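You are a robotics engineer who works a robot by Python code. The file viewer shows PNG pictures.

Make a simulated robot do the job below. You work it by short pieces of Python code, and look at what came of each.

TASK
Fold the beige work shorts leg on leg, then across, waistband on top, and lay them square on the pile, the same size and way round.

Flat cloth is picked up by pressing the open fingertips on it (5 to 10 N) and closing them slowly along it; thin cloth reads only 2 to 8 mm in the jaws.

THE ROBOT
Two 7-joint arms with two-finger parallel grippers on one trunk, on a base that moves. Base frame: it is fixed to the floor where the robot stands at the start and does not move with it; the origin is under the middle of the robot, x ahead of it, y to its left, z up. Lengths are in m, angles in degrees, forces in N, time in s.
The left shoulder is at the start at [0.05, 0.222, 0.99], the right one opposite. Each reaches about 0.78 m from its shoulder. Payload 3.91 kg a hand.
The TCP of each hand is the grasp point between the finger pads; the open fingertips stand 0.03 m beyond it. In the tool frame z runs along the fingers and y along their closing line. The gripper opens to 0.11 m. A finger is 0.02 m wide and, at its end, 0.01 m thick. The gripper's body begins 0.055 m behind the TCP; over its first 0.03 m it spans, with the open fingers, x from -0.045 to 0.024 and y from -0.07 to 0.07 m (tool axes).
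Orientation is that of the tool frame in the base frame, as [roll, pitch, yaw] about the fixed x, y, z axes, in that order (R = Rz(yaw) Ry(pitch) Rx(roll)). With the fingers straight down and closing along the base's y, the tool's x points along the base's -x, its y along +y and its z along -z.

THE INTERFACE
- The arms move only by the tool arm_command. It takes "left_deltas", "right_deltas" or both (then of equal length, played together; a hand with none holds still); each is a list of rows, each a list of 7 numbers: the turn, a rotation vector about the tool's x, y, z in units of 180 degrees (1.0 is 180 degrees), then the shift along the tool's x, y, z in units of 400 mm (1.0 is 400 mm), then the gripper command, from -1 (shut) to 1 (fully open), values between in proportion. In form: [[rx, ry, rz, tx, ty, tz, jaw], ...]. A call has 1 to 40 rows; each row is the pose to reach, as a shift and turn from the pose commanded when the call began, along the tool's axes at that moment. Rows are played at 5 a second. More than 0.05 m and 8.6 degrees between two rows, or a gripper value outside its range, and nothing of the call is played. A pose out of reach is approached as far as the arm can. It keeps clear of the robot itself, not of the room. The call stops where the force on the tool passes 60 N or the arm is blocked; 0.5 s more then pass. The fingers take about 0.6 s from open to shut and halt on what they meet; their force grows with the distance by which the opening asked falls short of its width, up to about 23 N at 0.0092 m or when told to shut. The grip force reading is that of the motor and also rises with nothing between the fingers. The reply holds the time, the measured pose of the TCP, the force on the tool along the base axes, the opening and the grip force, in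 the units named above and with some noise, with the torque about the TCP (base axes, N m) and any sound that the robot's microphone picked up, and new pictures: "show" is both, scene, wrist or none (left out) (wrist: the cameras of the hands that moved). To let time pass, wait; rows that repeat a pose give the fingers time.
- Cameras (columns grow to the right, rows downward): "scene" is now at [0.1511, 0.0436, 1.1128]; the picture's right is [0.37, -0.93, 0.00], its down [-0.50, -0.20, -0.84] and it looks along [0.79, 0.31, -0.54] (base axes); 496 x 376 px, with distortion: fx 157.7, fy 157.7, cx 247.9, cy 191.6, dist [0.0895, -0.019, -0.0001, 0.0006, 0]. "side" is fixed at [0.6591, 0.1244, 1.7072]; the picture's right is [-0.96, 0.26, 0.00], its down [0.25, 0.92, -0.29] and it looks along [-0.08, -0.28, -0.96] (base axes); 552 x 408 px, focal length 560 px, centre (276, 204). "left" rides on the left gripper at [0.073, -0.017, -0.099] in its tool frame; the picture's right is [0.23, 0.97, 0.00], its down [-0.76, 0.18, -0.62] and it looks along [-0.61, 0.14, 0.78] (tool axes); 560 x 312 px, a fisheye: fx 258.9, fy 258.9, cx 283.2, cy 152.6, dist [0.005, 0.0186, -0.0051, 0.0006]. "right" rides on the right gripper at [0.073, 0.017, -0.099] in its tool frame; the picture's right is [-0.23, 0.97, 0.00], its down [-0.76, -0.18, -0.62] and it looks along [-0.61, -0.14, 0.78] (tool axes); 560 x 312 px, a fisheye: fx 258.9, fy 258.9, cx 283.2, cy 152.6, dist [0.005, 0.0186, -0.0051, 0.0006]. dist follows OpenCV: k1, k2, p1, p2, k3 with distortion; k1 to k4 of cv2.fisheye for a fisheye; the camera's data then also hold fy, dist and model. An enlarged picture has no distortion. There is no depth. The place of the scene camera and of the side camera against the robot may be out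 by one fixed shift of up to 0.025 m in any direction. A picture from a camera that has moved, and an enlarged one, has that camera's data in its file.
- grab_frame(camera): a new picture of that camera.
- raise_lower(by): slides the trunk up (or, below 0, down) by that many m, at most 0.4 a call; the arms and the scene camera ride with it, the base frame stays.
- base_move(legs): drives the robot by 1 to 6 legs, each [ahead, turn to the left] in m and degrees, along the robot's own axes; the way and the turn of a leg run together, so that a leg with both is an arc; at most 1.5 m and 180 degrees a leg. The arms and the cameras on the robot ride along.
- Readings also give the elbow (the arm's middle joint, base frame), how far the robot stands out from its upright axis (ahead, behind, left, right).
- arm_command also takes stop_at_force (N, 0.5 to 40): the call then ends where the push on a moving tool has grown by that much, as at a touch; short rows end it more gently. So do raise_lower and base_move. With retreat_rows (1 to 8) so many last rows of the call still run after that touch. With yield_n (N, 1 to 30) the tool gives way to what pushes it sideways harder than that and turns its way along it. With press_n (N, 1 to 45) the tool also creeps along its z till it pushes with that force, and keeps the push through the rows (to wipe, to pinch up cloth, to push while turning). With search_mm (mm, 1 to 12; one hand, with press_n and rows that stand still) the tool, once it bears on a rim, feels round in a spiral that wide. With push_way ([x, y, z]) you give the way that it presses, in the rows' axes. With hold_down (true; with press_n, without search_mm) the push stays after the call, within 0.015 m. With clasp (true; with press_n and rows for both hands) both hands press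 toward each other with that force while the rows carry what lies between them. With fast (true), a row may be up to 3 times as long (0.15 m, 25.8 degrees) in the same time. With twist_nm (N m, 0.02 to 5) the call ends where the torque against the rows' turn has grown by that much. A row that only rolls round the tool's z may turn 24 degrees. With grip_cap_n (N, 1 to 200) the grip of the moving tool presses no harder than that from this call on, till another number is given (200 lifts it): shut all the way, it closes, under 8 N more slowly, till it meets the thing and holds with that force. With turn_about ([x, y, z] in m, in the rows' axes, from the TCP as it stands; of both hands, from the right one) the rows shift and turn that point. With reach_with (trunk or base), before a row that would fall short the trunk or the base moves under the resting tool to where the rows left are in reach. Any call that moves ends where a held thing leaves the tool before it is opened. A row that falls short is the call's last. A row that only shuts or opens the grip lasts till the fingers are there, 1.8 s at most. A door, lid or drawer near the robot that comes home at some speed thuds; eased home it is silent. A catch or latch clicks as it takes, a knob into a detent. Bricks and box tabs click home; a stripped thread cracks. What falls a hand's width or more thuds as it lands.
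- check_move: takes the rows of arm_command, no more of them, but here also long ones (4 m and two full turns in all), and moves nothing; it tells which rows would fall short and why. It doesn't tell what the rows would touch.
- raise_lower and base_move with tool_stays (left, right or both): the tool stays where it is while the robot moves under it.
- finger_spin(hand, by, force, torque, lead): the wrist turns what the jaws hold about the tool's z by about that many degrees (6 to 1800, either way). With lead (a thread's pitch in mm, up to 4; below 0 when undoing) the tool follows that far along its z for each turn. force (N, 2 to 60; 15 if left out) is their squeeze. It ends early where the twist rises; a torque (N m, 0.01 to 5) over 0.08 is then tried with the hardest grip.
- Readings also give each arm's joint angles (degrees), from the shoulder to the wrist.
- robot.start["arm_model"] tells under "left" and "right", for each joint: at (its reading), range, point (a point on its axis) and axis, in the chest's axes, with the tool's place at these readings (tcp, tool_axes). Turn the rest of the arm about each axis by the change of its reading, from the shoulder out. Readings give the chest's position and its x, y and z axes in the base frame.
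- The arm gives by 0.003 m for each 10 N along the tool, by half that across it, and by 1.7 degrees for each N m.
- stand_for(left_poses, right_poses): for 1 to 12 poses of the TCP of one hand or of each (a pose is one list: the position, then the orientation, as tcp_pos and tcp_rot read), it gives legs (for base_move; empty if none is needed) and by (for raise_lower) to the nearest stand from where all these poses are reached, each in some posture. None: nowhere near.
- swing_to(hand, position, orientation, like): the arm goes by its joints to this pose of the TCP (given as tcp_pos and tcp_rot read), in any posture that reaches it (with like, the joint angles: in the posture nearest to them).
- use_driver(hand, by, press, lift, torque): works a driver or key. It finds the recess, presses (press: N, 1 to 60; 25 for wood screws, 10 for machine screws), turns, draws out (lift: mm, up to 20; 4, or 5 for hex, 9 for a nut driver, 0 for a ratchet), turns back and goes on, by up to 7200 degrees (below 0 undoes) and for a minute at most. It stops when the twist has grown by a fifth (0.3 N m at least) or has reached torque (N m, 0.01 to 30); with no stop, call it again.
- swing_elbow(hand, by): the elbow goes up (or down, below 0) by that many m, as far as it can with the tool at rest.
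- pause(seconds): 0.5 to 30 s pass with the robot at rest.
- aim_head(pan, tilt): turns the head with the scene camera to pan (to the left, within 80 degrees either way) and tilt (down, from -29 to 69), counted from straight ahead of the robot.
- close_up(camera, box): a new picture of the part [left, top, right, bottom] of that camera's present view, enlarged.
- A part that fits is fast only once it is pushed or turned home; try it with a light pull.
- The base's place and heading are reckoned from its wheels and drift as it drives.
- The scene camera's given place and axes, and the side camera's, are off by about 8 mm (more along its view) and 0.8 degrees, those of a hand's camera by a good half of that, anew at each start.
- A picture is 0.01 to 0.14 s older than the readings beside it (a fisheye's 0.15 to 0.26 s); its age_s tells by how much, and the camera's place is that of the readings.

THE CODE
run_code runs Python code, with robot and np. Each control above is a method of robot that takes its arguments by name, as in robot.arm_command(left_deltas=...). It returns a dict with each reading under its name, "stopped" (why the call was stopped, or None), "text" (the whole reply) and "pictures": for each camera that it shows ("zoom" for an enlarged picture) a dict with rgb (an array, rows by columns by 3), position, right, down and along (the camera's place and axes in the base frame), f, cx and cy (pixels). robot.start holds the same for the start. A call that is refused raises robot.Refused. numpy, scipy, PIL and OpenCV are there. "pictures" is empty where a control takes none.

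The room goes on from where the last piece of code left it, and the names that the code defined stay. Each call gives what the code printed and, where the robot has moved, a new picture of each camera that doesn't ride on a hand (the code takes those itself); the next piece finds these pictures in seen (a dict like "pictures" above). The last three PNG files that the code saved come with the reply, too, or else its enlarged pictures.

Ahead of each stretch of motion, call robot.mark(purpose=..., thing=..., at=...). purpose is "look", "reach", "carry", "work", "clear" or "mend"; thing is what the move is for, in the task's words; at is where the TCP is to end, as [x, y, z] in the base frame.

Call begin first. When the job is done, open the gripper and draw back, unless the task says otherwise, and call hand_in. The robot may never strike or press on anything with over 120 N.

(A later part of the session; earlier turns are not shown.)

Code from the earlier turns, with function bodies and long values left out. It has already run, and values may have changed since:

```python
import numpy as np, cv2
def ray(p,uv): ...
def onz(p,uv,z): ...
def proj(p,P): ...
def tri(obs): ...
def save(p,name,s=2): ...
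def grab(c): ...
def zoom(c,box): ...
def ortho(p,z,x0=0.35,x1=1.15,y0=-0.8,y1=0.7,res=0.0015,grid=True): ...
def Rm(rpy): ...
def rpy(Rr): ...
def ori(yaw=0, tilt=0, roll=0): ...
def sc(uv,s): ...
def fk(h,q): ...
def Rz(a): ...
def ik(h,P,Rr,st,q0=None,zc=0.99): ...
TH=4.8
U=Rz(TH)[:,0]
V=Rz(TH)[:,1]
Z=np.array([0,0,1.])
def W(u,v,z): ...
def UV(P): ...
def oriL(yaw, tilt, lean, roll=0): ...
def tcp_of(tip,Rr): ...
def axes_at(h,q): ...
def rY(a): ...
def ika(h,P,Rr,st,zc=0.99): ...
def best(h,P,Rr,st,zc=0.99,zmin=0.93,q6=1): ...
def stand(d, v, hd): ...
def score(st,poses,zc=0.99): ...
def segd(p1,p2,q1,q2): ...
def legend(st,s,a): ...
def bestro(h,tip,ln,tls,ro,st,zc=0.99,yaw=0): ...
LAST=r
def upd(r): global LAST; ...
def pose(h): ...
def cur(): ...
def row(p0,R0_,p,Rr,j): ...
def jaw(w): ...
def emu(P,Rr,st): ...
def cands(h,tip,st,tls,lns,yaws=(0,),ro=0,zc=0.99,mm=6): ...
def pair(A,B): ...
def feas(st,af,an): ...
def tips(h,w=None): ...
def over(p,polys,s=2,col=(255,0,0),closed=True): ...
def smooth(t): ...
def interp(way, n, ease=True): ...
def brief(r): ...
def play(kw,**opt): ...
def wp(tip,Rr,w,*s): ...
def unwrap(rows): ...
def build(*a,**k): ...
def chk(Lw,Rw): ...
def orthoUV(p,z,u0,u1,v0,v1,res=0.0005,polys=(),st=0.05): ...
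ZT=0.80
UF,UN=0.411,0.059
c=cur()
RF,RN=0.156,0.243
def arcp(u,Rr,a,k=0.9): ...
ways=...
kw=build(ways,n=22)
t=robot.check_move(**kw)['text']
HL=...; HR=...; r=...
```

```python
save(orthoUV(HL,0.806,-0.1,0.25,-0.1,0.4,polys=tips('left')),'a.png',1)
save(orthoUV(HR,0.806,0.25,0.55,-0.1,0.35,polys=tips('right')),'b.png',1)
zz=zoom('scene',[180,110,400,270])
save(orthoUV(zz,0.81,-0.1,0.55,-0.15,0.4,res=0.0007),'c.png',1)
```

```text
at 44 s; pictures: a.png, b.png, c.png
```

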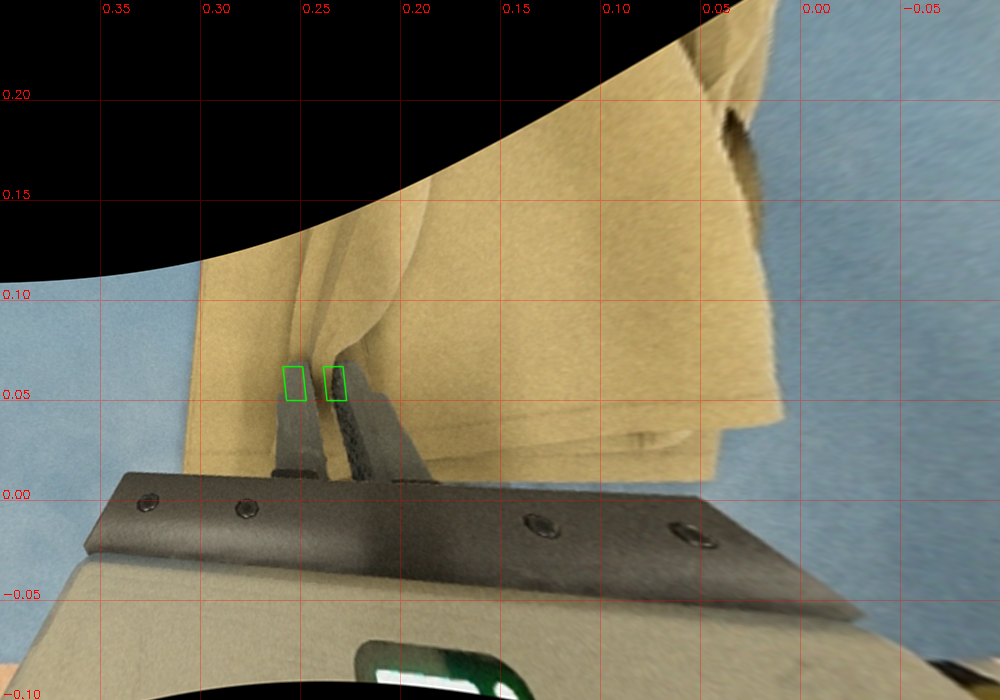

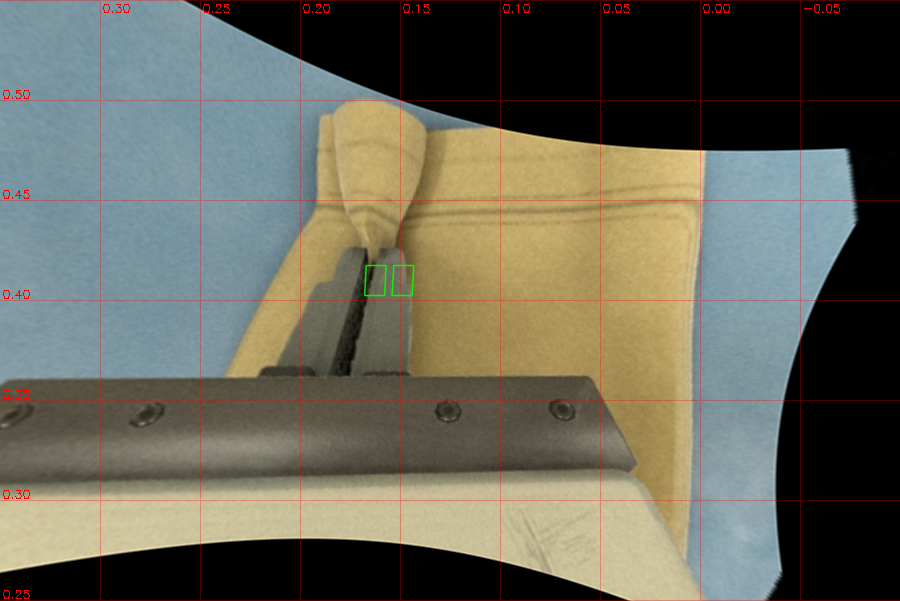

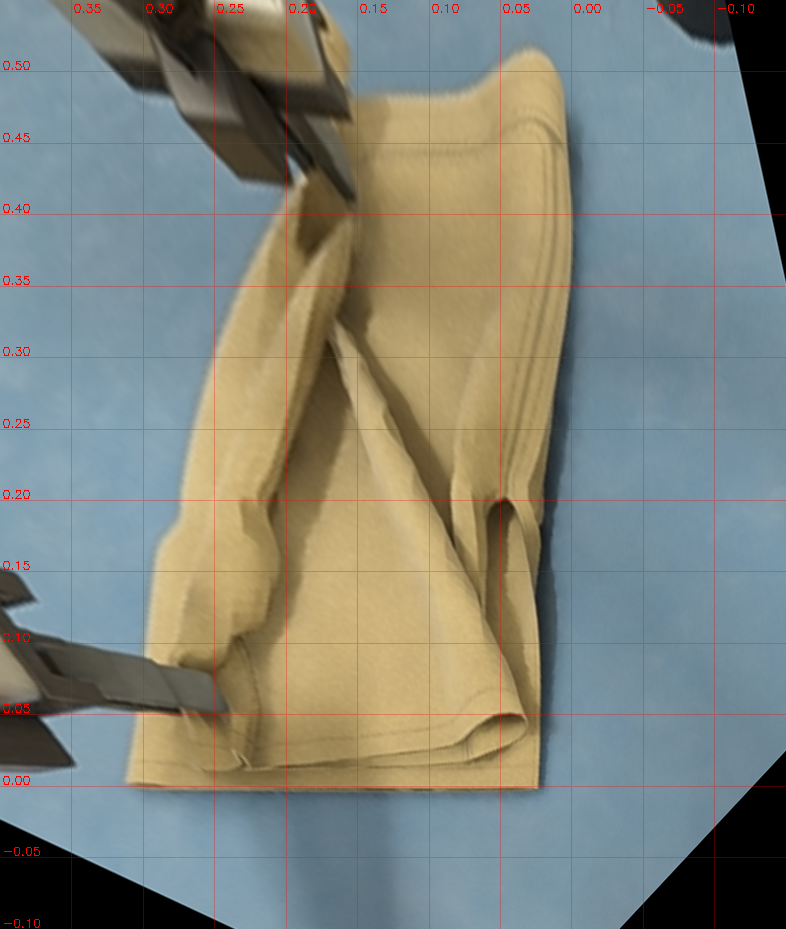

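```python
ways={'right':[wp(W(0.41,0.183,0.826),oriL(TH,39,-13,180),0.06)],'left':[wp(W(0.058,0.268,0.822),oriL(TH,30,-8,180),0.06)]}
kw=build(ways,n=7);t=robot.check_move(**kw)['text'];print(t)
if 'every row' in t:
    robot.mark(purpose='clear',thing='beige work shorts',at=ways['left'][-1][0].tolist())
    r=play(kw);r=upd(robot.pause(seconds=0.6))
    HL,HR=grab('left'),grab('right');save(HL,'a.png',2);save(HR,'b.png',2);zz=zoom('scene',[180,110,400,270]);save(zz,'c.png',2)
```

```text
every row is in reach
t 45.6 stopped None
  left tcp [0.6228 0.2291 0.8469] tip uv [0.0582 0.2689] z 0.8212 rot [-171.0, -29.8, 0.3] F [-1.6, -0.5, 1.8] w 0.0603 0.1 q [106.0, 13.2, -113.9, 68.6, -71.7, 47.0, -7.5] el [0.257, 0.121, 1.063]
  right tcp [0.9778 0.1721 0.8464] tip uv [0.4109 0.1839] z 0.8235 rot [-164.4, -37.6, -5.0] F [2.9, -0.9, -0.9] w 0.0596 0.1 q [95.9, 14.6, -117.5, 25.5, -98.7, 61.0, 80.5] el [0.747, -0.133, 1.011]
at 46 s; pictures: scene, side, a.png, b.png, c.png
```

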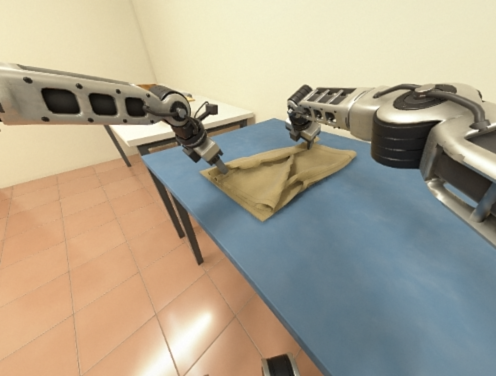

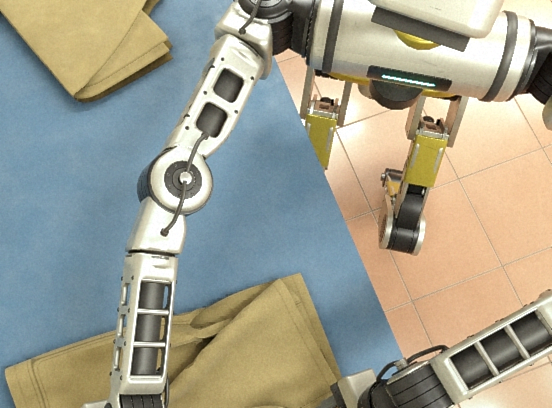

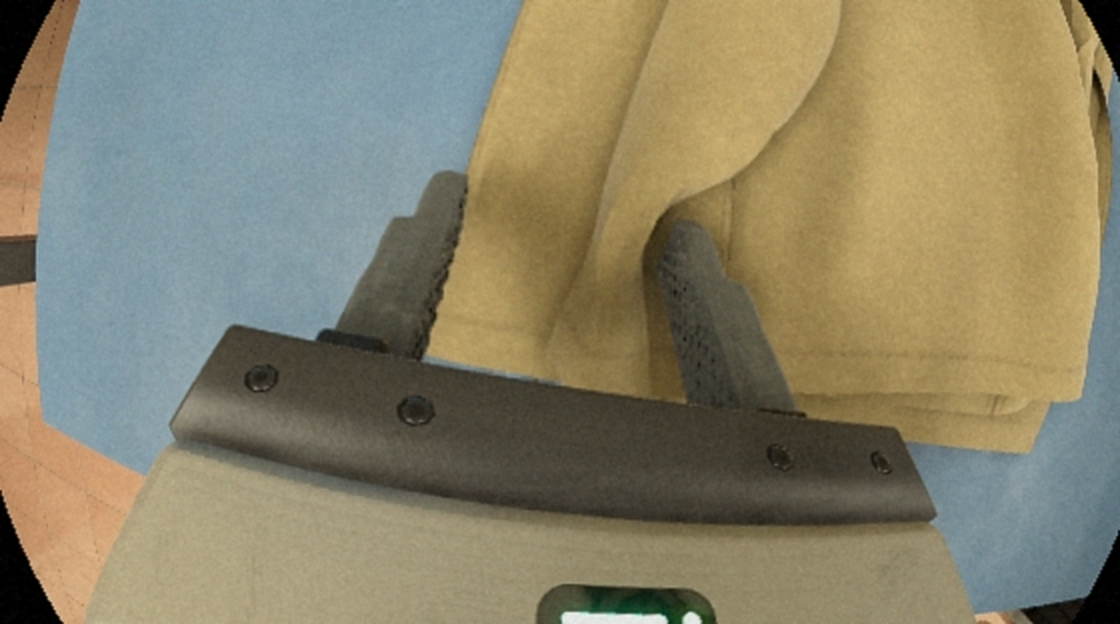

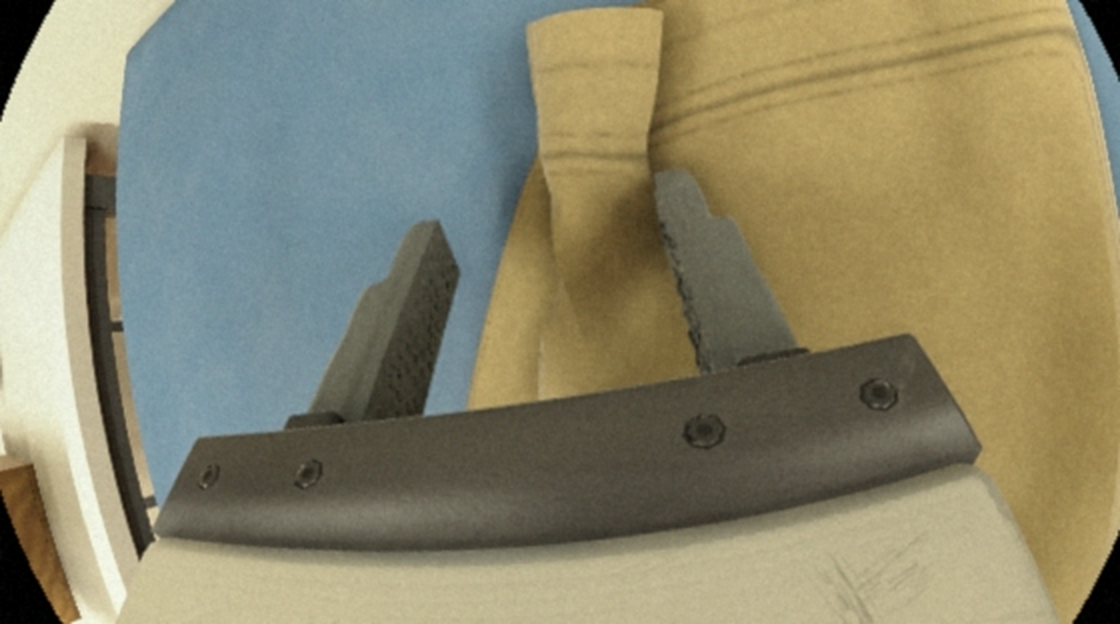

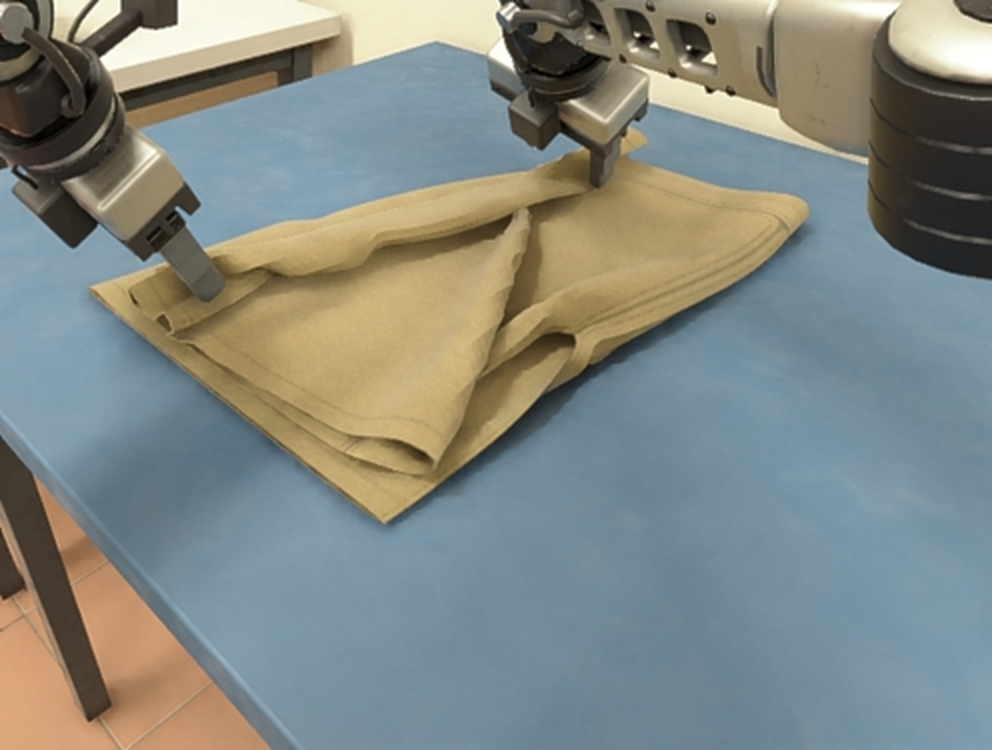

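```python
def fing(h,u,v,zlow,Rr,w,side):
    # tip-centre position such that the finger on `side` (-1: -v, +1: +v) has its inner face at (u,v) and its lowest corner at zlow
    s=side*np.sign(Rr[:,1]@V)
    C=np.array([Rr@[x,s*(w/2+y),0] for x in (-0.01,0.01) for y in (0,0.01)])
    m=Rr@[0,s*w/2,0];t=W(u,v,0)-m;t[2]=zlow-C[:,2].min();return t
for h in ('left','right'): print([(UV(t).mean(0).round(3),t[:,2].min().round(4)) for t in tips(h)])
Ra,Rb=oriL(TH,35,-24,180),oriL(TH,31,-34,180);La=oriL(TH,28,-14,180)
ways={'right':[wp(fing('right',0.413,0.18,0.811,Ra,0.06,-1),Ra,0.06,0.5),wp(fing('right',0.413,0.205,0.812,Rb,0.06,-1),Rb,0.06,1)],
      'left':[wp(fing('left',0.055,0.228,0.820,La,0.06,-1),La,0.06,0.5),wp(fing('left',0.05,0.215,0.811,La,0.06,-1),La,0.06,1)]}
kw=build(ways,n=9);t=robot.check_move(**kw)['text'];print(t)
if 'every row' in t:
    robot.mark(purpose='work',thing='beige work shorts, smooth the side seam',at=ways['right'][-1][0].tolist())
    r=play(kw)
    HL,HR=grab('left'),grab('right');save(HL,'a.png',2);save(HR,'b.png',2);zz=zoom('scene',[180,110,400,270]);save(zz,'c.png',2)
```

```text
[(array([0.058, 0.303]), np.float64(0.8203)), (array([0.058, 0.234]), np.float64(0.8108))]
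[(array([0.411, 0.218]), np.float64(0.8233)), (array([0.411, 0.15 ]), np.float64(0.8084))]
every row is in reach
t 48.4 stopped None
  left tcp [0.6179 0.2002 0.8513] tip uv [0.0499 0.2435] z 0.8256 rot [-164.0, -27.0, -2.8] F [-0.9, 0.8, 1.8] w 0.0603 0.1 q [113.4, 11.4, -120.8, 79.1, -78.8, 43.8, 5.5] el [0.259, 0.109, 1.097]
  right tcp [0.9801 0.2092 0.8595] tip uv [0.413  0.2301] z 0.8382 rot [-141.6, -25.2, -13.9] F [2.0, -1.3, -1.5] w 0.0596 0.1 q [94.9, 19.8, -108.9, 27.8, -93.1, 45.1, 82.6] el [0.7671, -0.151, 1.008]
at 48 s; pictures: scene, side, a.png, b.png, c.png
```

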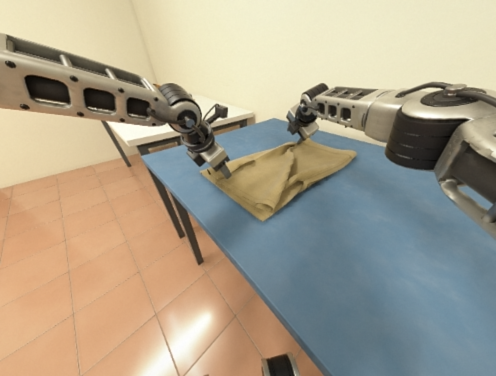

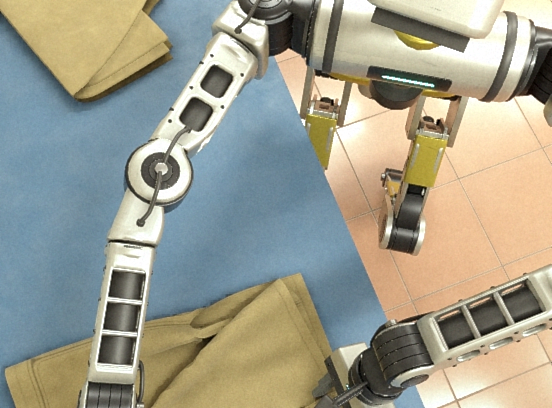

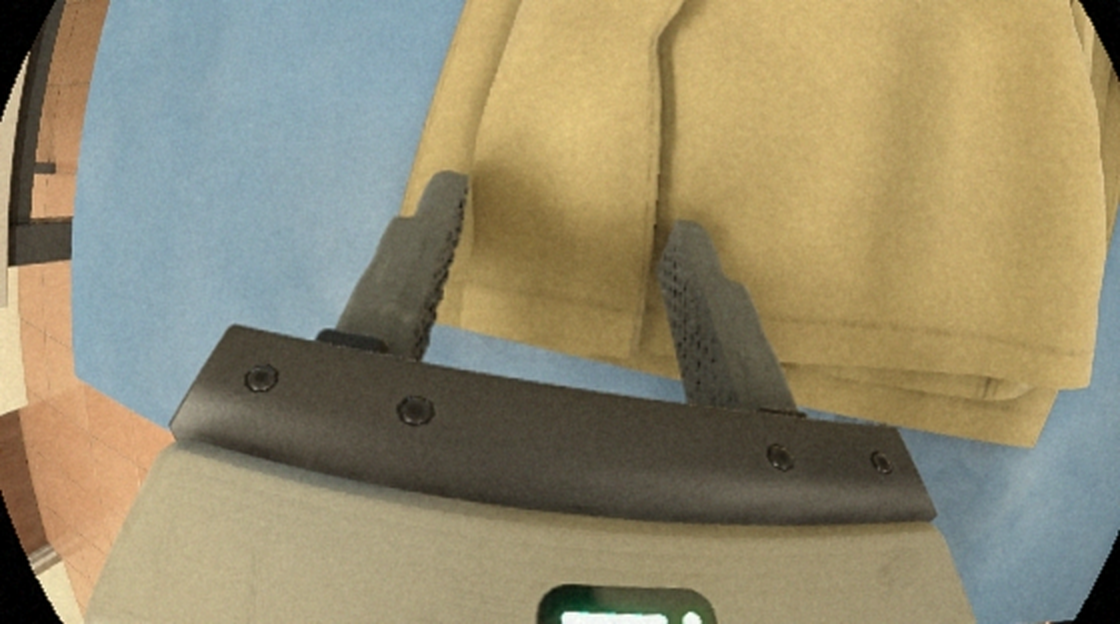

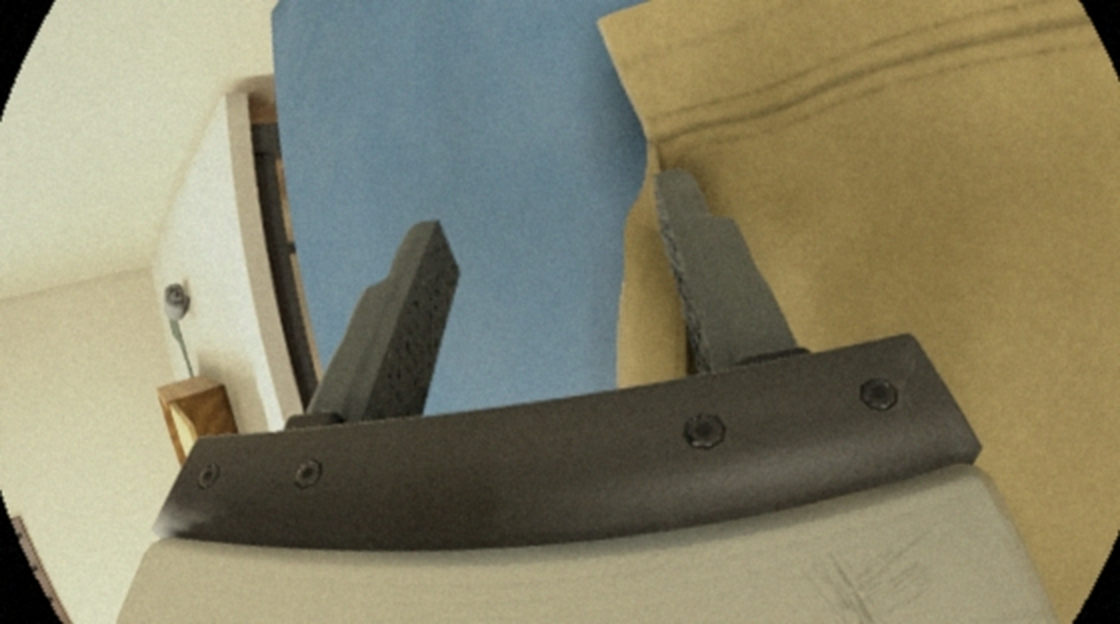

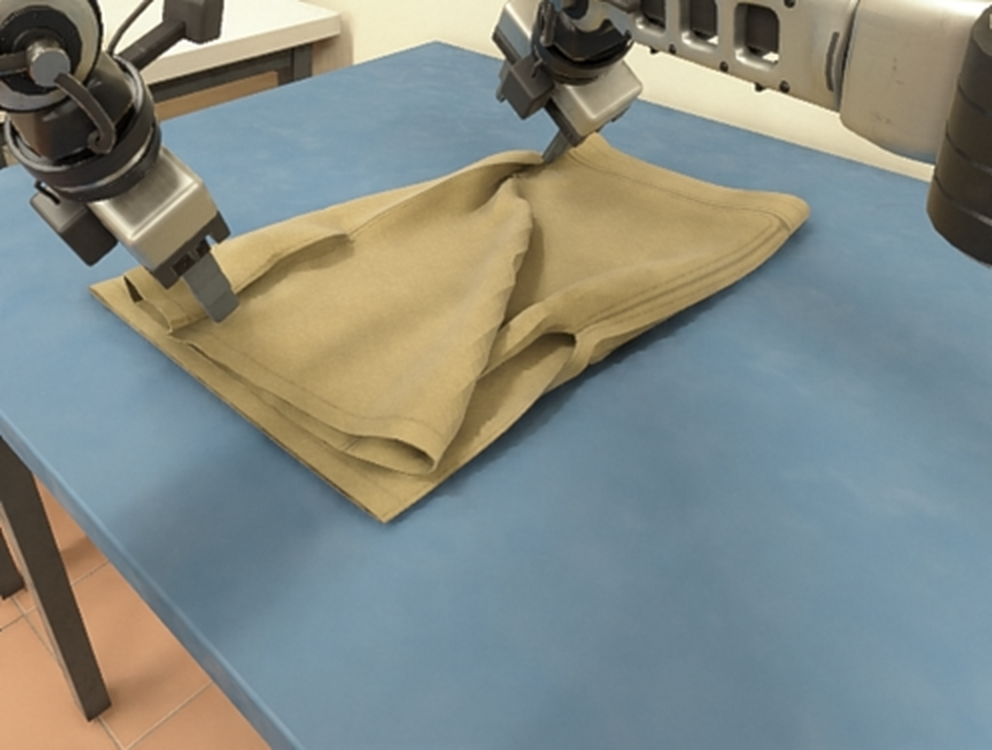

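```python
p0,r0=pose('left')
n=14;rows=[row(p0,r0,p0,r0,jaw(0.06))]*4+[row(p0,r0,p0+(0.092*V-0.006*U)*(i/n),r0,jaw(0.06)) for i in range(1,n+1)]
print(robot.check_move(left_deltas=rows)['text'])
robot.mark(purpose='work',thing='beige work shorts, smooth the side seam',at=(p0+0.092*V-0.006*U).tolist())
r=play({'left_deltas':rows},press_n=4,push_way=list(r0.T@(-Z)))
HL,HR=grab('left'),grab('right');save(HL,'a.png',2);save(HR,'b.png',2);zz=zoom('scene',[180,110,400,270]);save(zz,'c.png',2)
```

```text
every row is in reach
t 52.4 stopped None
  left tcp [0.6038 0.2912 0.8448] tip uv [0.0436 0.3352] z 0.8191 rot [-164.3, -27.2, -2.7] F [0.1, -1.7, 2.9] w 0.0606 0.7 q [104.0, 12.8, -115.1, 58.3, -71.6, 48.6, -18.1] el [0.26, 0.123, 1.053]
  right tcp [0.9804 0.2084 0.8603] tip uv [0.4133 0.2293] z 0.8390 rot [-141.6, -25.3, -13.9] F [2.2, -1.3, -1.5] w 0.0596 0.1 q [95.0, 20.0, -109.0, 28.1, -93.3, 45.1, 82.7] el [0.7671, -0.151, 1.008]
at 52 s; pictures: scene, side, a.png, b.png, c.png
```

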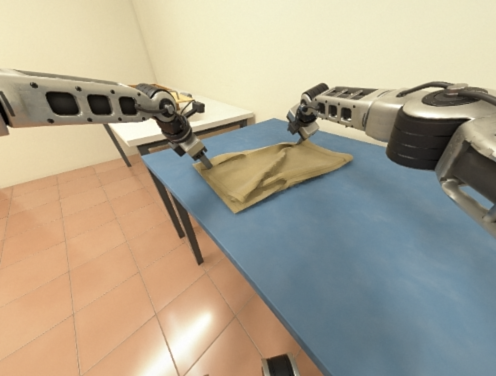

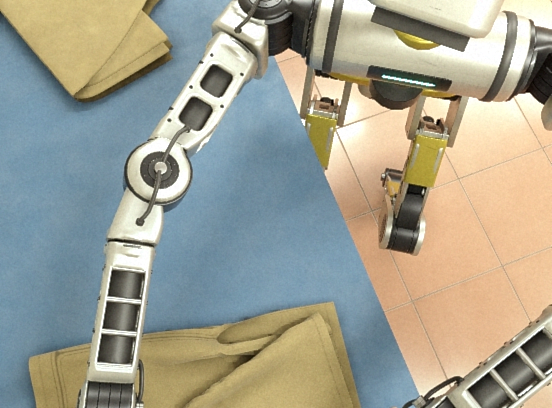

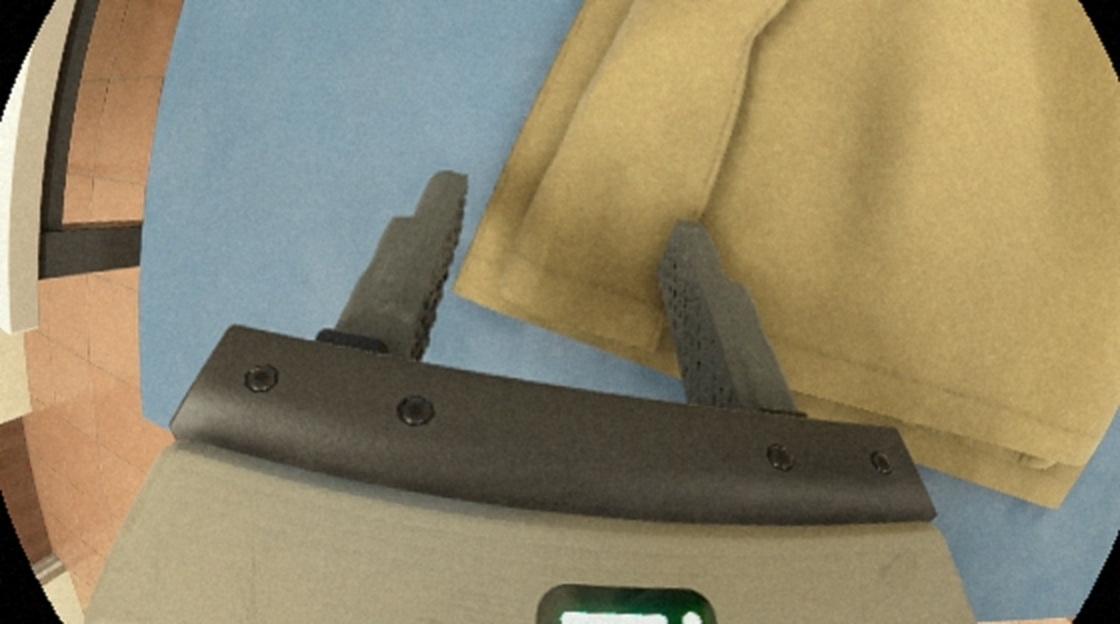

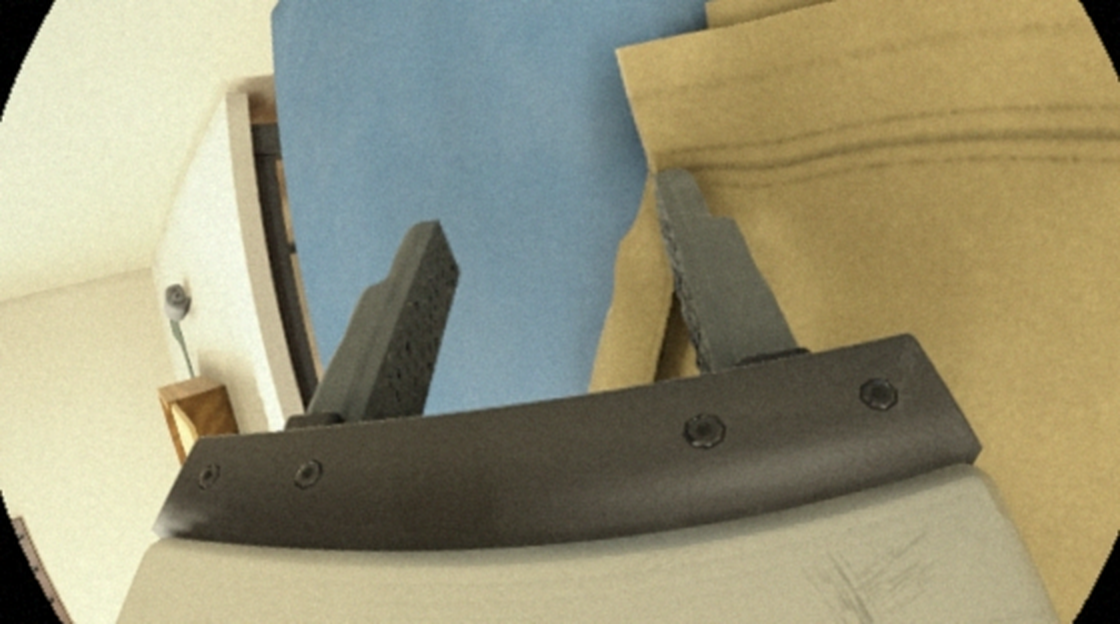

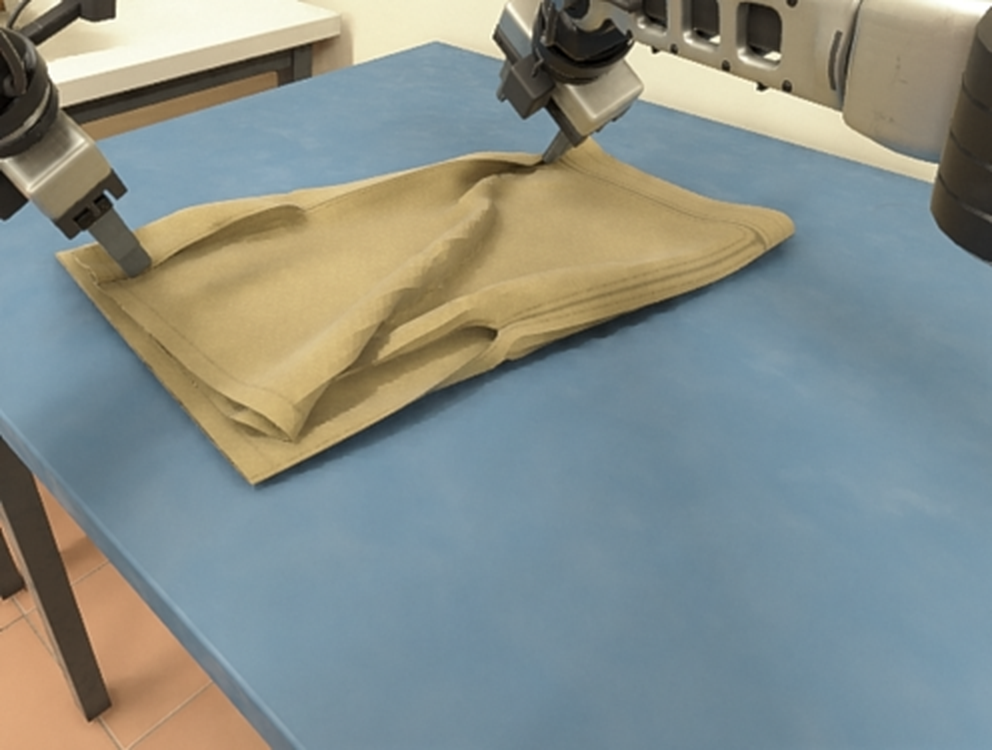

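```python
save(zoom('scene',[185,135,275,200]),'a.png',2)
save(orthoUV(zz,0.81,-0.1,0.55,-0.1,0.45,res=0.0007),'b.png',1)
save(zoom('left',[210,0,430,200]),'c.png',1.7)
```

```text
at 52 s; pictures: a.png, b.png, c.png
```

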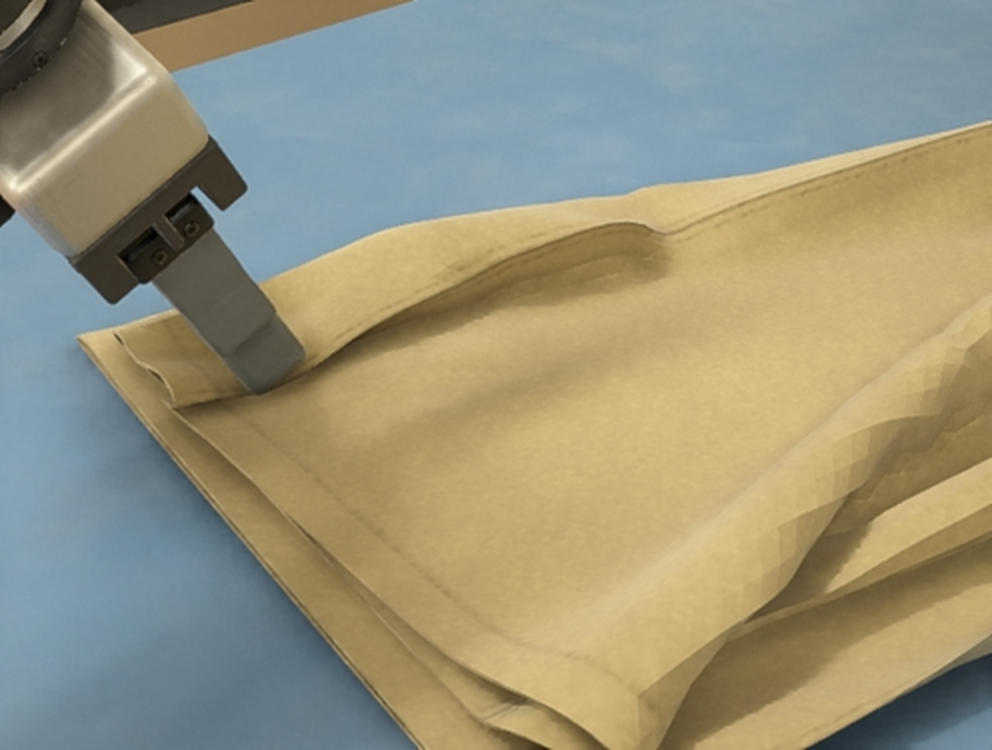

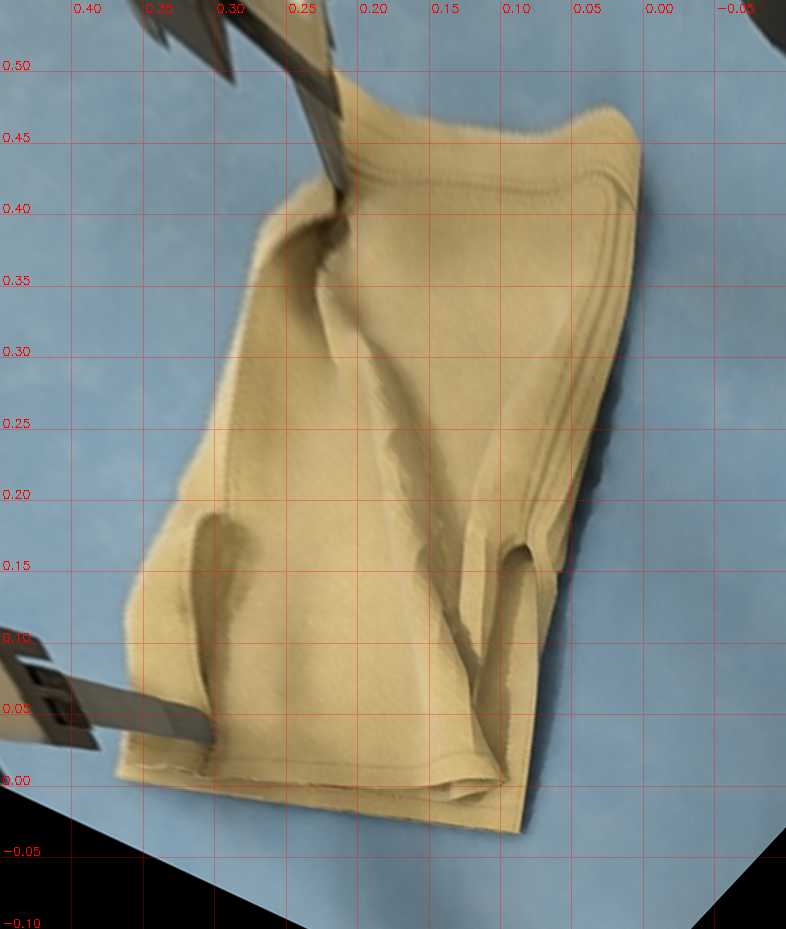

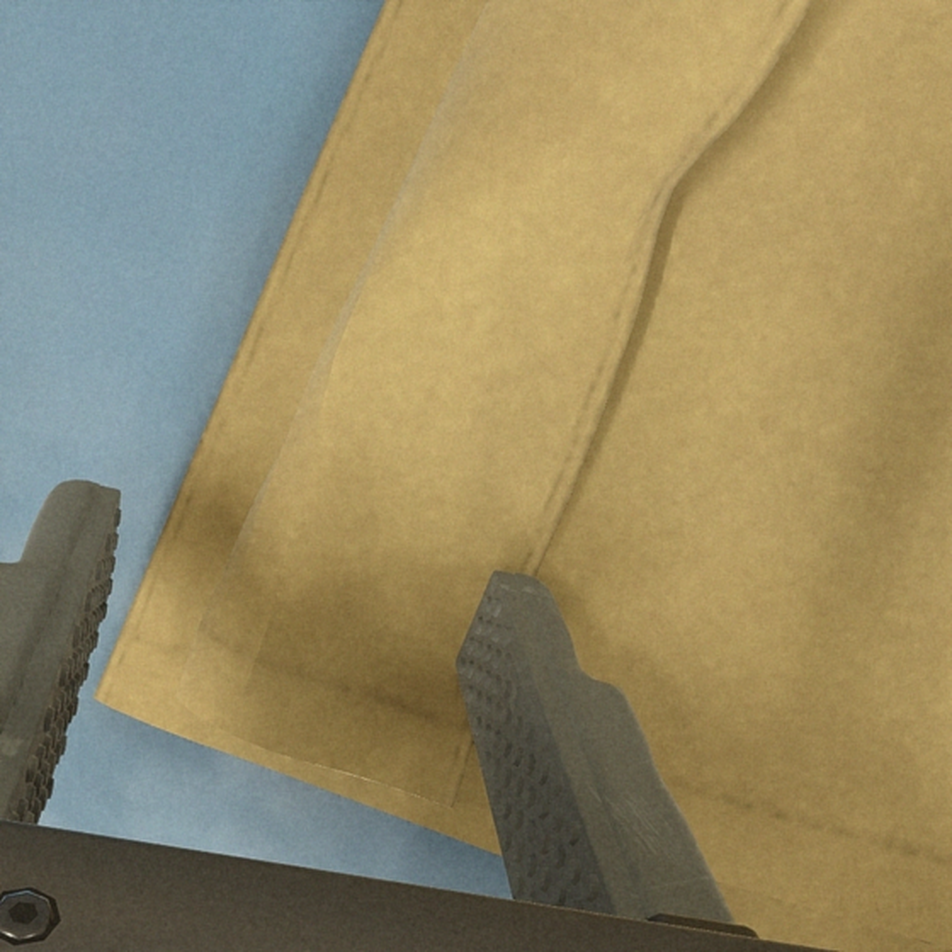

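```python
ways={'right':[wp(W(0.41,0.22,0.87),oriL(TH,30,-32,180),0.06,0.35),wp(W(0.37,0.13,0.94),oriL(TH,25,-20,180),0.06,1)],
      'left':[wp(W(0.045,0.333,0.855),oriL(TH,28,-14,180),0.06,0.35),wp(W(0.09,0.26,0.94),oriL(TH,28,-14,180),0.06,1)]}
kw=build(ways,n=8);t=robot.check_move(**kw)['text'];print(t)
if 'every row' in t:
    robot.mark(purpose='clear',thing='beige work shorts',at=ways['left'][-1][0].tolist())
    r=play(kw)
    HL,HR=grab('left'),grab('right');save(HL,'a.png',2);save(HR,'b.png',2);zz=zoom('scene',[180,110,400,270]);save(zz,'c.png',2)
```

```text
every row is in reach
t 54.4 stopped None
  left tcp [0.6578 0.2199 0.9642] tip uv [0.0913 0.2599] z 0.9385 rot [-164.1, -27.0, -2.2] F [-0.3, 0.2, 0.9] w 0.0603 0.0 q [115.5, 3.0, -109.7, 55.1, -68.2, 61.1, -10.1] el [0.298, 0.085, 1.113]
  right tcp [0.9479 0.1105 0.965 ] tip uv [0.3698 0.1293] z 0.9394 rot [-158.1, -23.3, -4.3] F [2.1, -0.7, -2.6] w 0.0596 0.2 q [115.3, 35.6, -111.8, 57.2, -89.9, 71.4, 82.6] el [0.807, -0.234, 1.092]
at 54 s; pictures: scene, side, a.png, b.png, c.png
```

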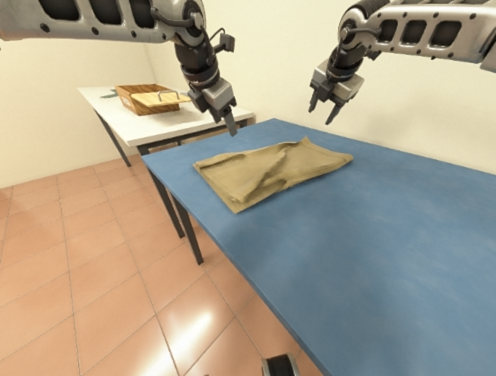

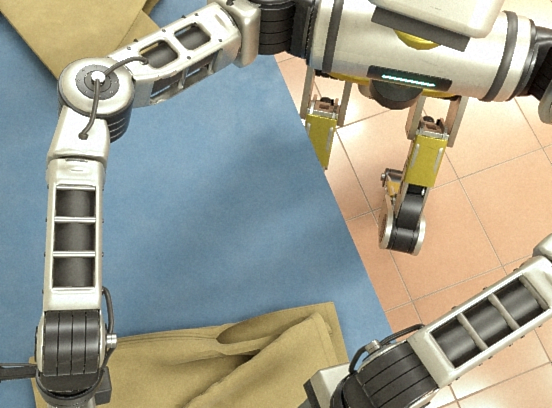

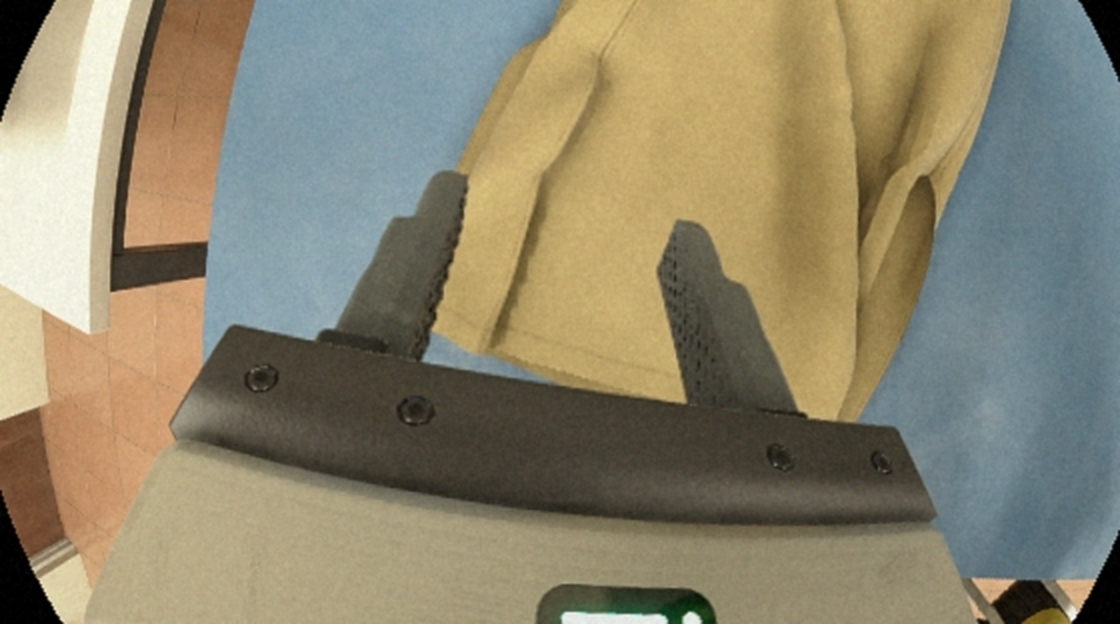

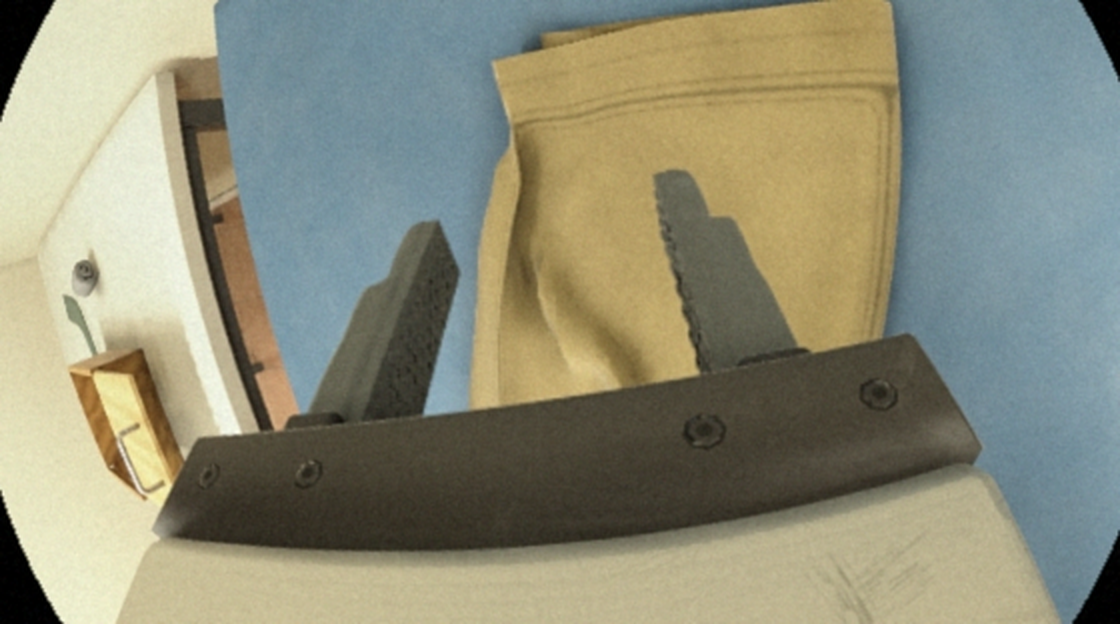

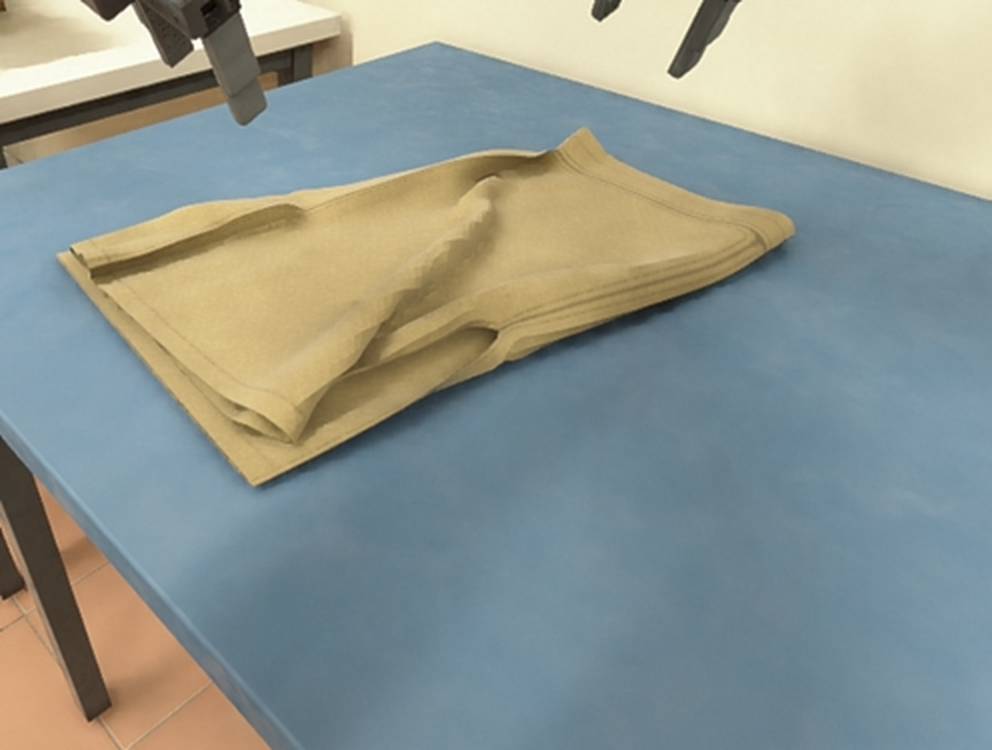

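```python
obs=[('low hem outer',[(HL,sc((432,333),2)),(zz,sc((57,254),2))]),('seam at hem',[(HL,sc((487,349),2)),(zz,sc((91,271),2))]),('fin end',[(HL,sc((602,60),2)),(zz,sc((303,208),2))]),('crotch',[(HL,sc((926,175),2)),(zz,sc((497,332),2))]),
('top waist corner',[(HR,sc((492,61),2)),(zz,sc((585,127),2))]),('waist seam base',[(HR,sc((512,124),2)),(zz,sc((553,151),2))])]
for n,o in obs:
    X,e=tri(o);print(n,UV(X).round(3),X[2].round(3),e)
save(orthoUV(HL,0.81,-0.08,0.35,0.0,0.45),'a.png',1)
save(orthoUV(HR,0.81,0.25,0.55,-0.05,0.4),'b.png',1)
TH2=TH-9
def feas2(st,tR,lR,tL,lL,tlsR=(10,25,38),tlsL=(0,15,30)):
    return pair(cands('right',tR,st,tlsR,lR,yaws=(-9,-25),ro=180),cands('left',tL,st,tlsL,lL,yaws=(-9,),ro=180))[0]
res=[]
for d in (0.18,):
  for v in (-0.1,-0.05,0,0.05,0.1,0.15,0.2):
    for hd in (25,35,45,55,65):
        st=stand(d,v,hd+TH)
        a=feas2(st,W(0.38,0.245,0.815),(-10,),W(0.08,0.30,0.815),(-30,))
        b=feas2(st,W(0.40,0.08,0.99),(-15,0,20),W(0.05,0.17,1.04),(0,20,40),tlsR=(25,38,50))
        e=feas2(st,W(0.385,0.215,0.82),(30,),W(0.08,0.36,0.82),(30,))
        w=max(best('right',tcp_of(W(0.465,0.10,0.8),ori(TH2+90*s,tl)),ori(TH2+90*s,tl,ro),st)[0] for s in (1,-1) for tl in (0,20) for ro in (0,180))
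        res.append((min(a,b,e,w),d,v,hd,a,b,e,round(w)))
res.sort(reverse=True)
for x in res[:12]:print(x)
```

```text
low hem outer [0.007 0.346] 0.816 [0.0091, 0.0091]
seam at hem [0.01  0.309] 0.818 [0.0054, 0.0054]
fin end [0.178 0.277] 0.823 [0.0017, 0.0017]
crotch [0.169 0.082] 0.809 [0.0002, 0.0002]
top waist corner [0.458 0.202] 0.835 [0.001, 0.001]
waist seam base [0.424 0.209] 0.819 [0.0003, 0.0003]
(21, 0.18, 0, 45, 27, 30, 21, 26)
(19, 0.18, 0.1, 45, 20, 22, 19, 37)
(19, 0.18, -0.05, 55, 30, 24, 19, 35)
(np.float64(18.46524141906835), 0.18, 0.1, 35, 21, 29, 20, 18)
(18, 0.18, 0.05, 45, 20, 25, 18, 33)
(17, 0.18, 0, 55, 26, 19, 17, 41)
(16, 0.18, 0.15, 35, 16, 31, 21, 22)
(16, 0.18, 0.05, 55, 19, 24, 16, 38)
(12, 0.18, 0.15, 45, 12, 26, 16, 37)
(12, 0.18, 0.1, 55, 12, 24, 14, 36)
(12, 0.18, 0, 65, 15, 19, 12, 46)
(10, 0.18, 0.2, 35, 10, 24, 20, 23)
at 54 s; pictures: a.png, b.png
```

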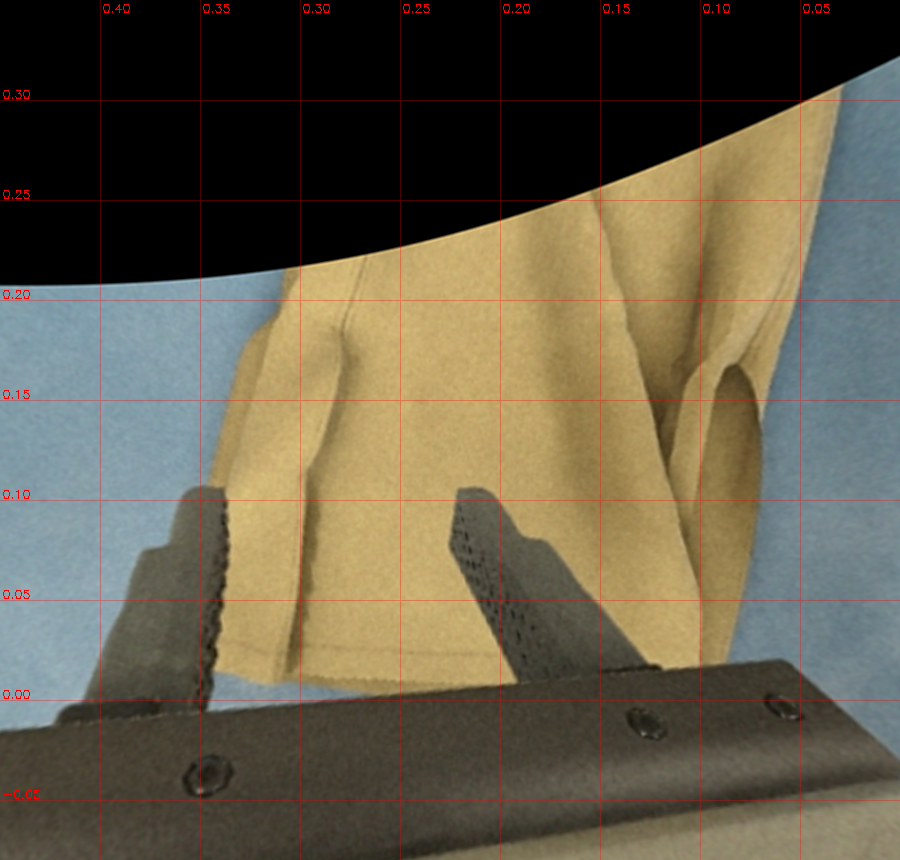

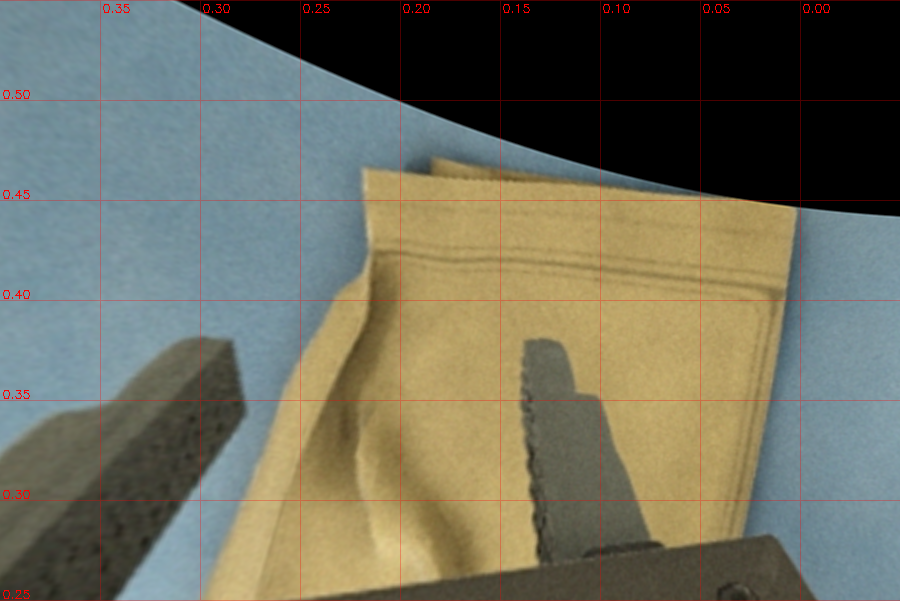

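```python
def PP(tip,Rr): return list(tcp_of(tip,Rr))+rpy(Rr)
Rp=[PP(W(0.38,0.245,0.815),oriL(TH2,25,-10,180)),PP(W(0.385,0.215,0.82),oriL(TH2,30,30,180)),PP(W(0.465,0.10,0.8),ori(TH2+90,0))]
Lp=[PP(W(0.08,0.30,0.815),oriL(TH2,20,-30,180)),PP(W(0.08,0.36,0.82),oriL(TH2,20,30,180)),PP(W(0.05,0.17,1.04),oriL(TH2,20,30,180))]
for kw in (dict(right_poses=Rp,left_poses=Lp),dict(right_poses=Rp),dict(right_poses=[PP(W(0.52,0.1,0.8),ori(TH2+90,0))])):
    r=robot.stand_for(**kw);print(r['text'])
    if r.get('legs'):
        s=cur()
        for a,b in r['legs']: s=legend(s,a,b)
        print(UV([s[0],s[1],0]),s[2]-TH)
```

```text
legs: [[0.0, 26.6], [0.3354, 0.0], [0.0, -26.6]]
by: -0.1
[-0.24501316  0.09383113] 57.199999999999996
legs: [[0.0, 21.8], [0.4039, 0.0], [0.0, -21.8]]
by: -0.1
[-0.20416839  0.15687212] 57.2
legs: [[0.0, 21.8], [0.4039, 0.0], [0.0, -6.8]]
by: -0.1
[-0.20416839  0.15687212] 72.2
at 54 s; pictures: scene, side
```

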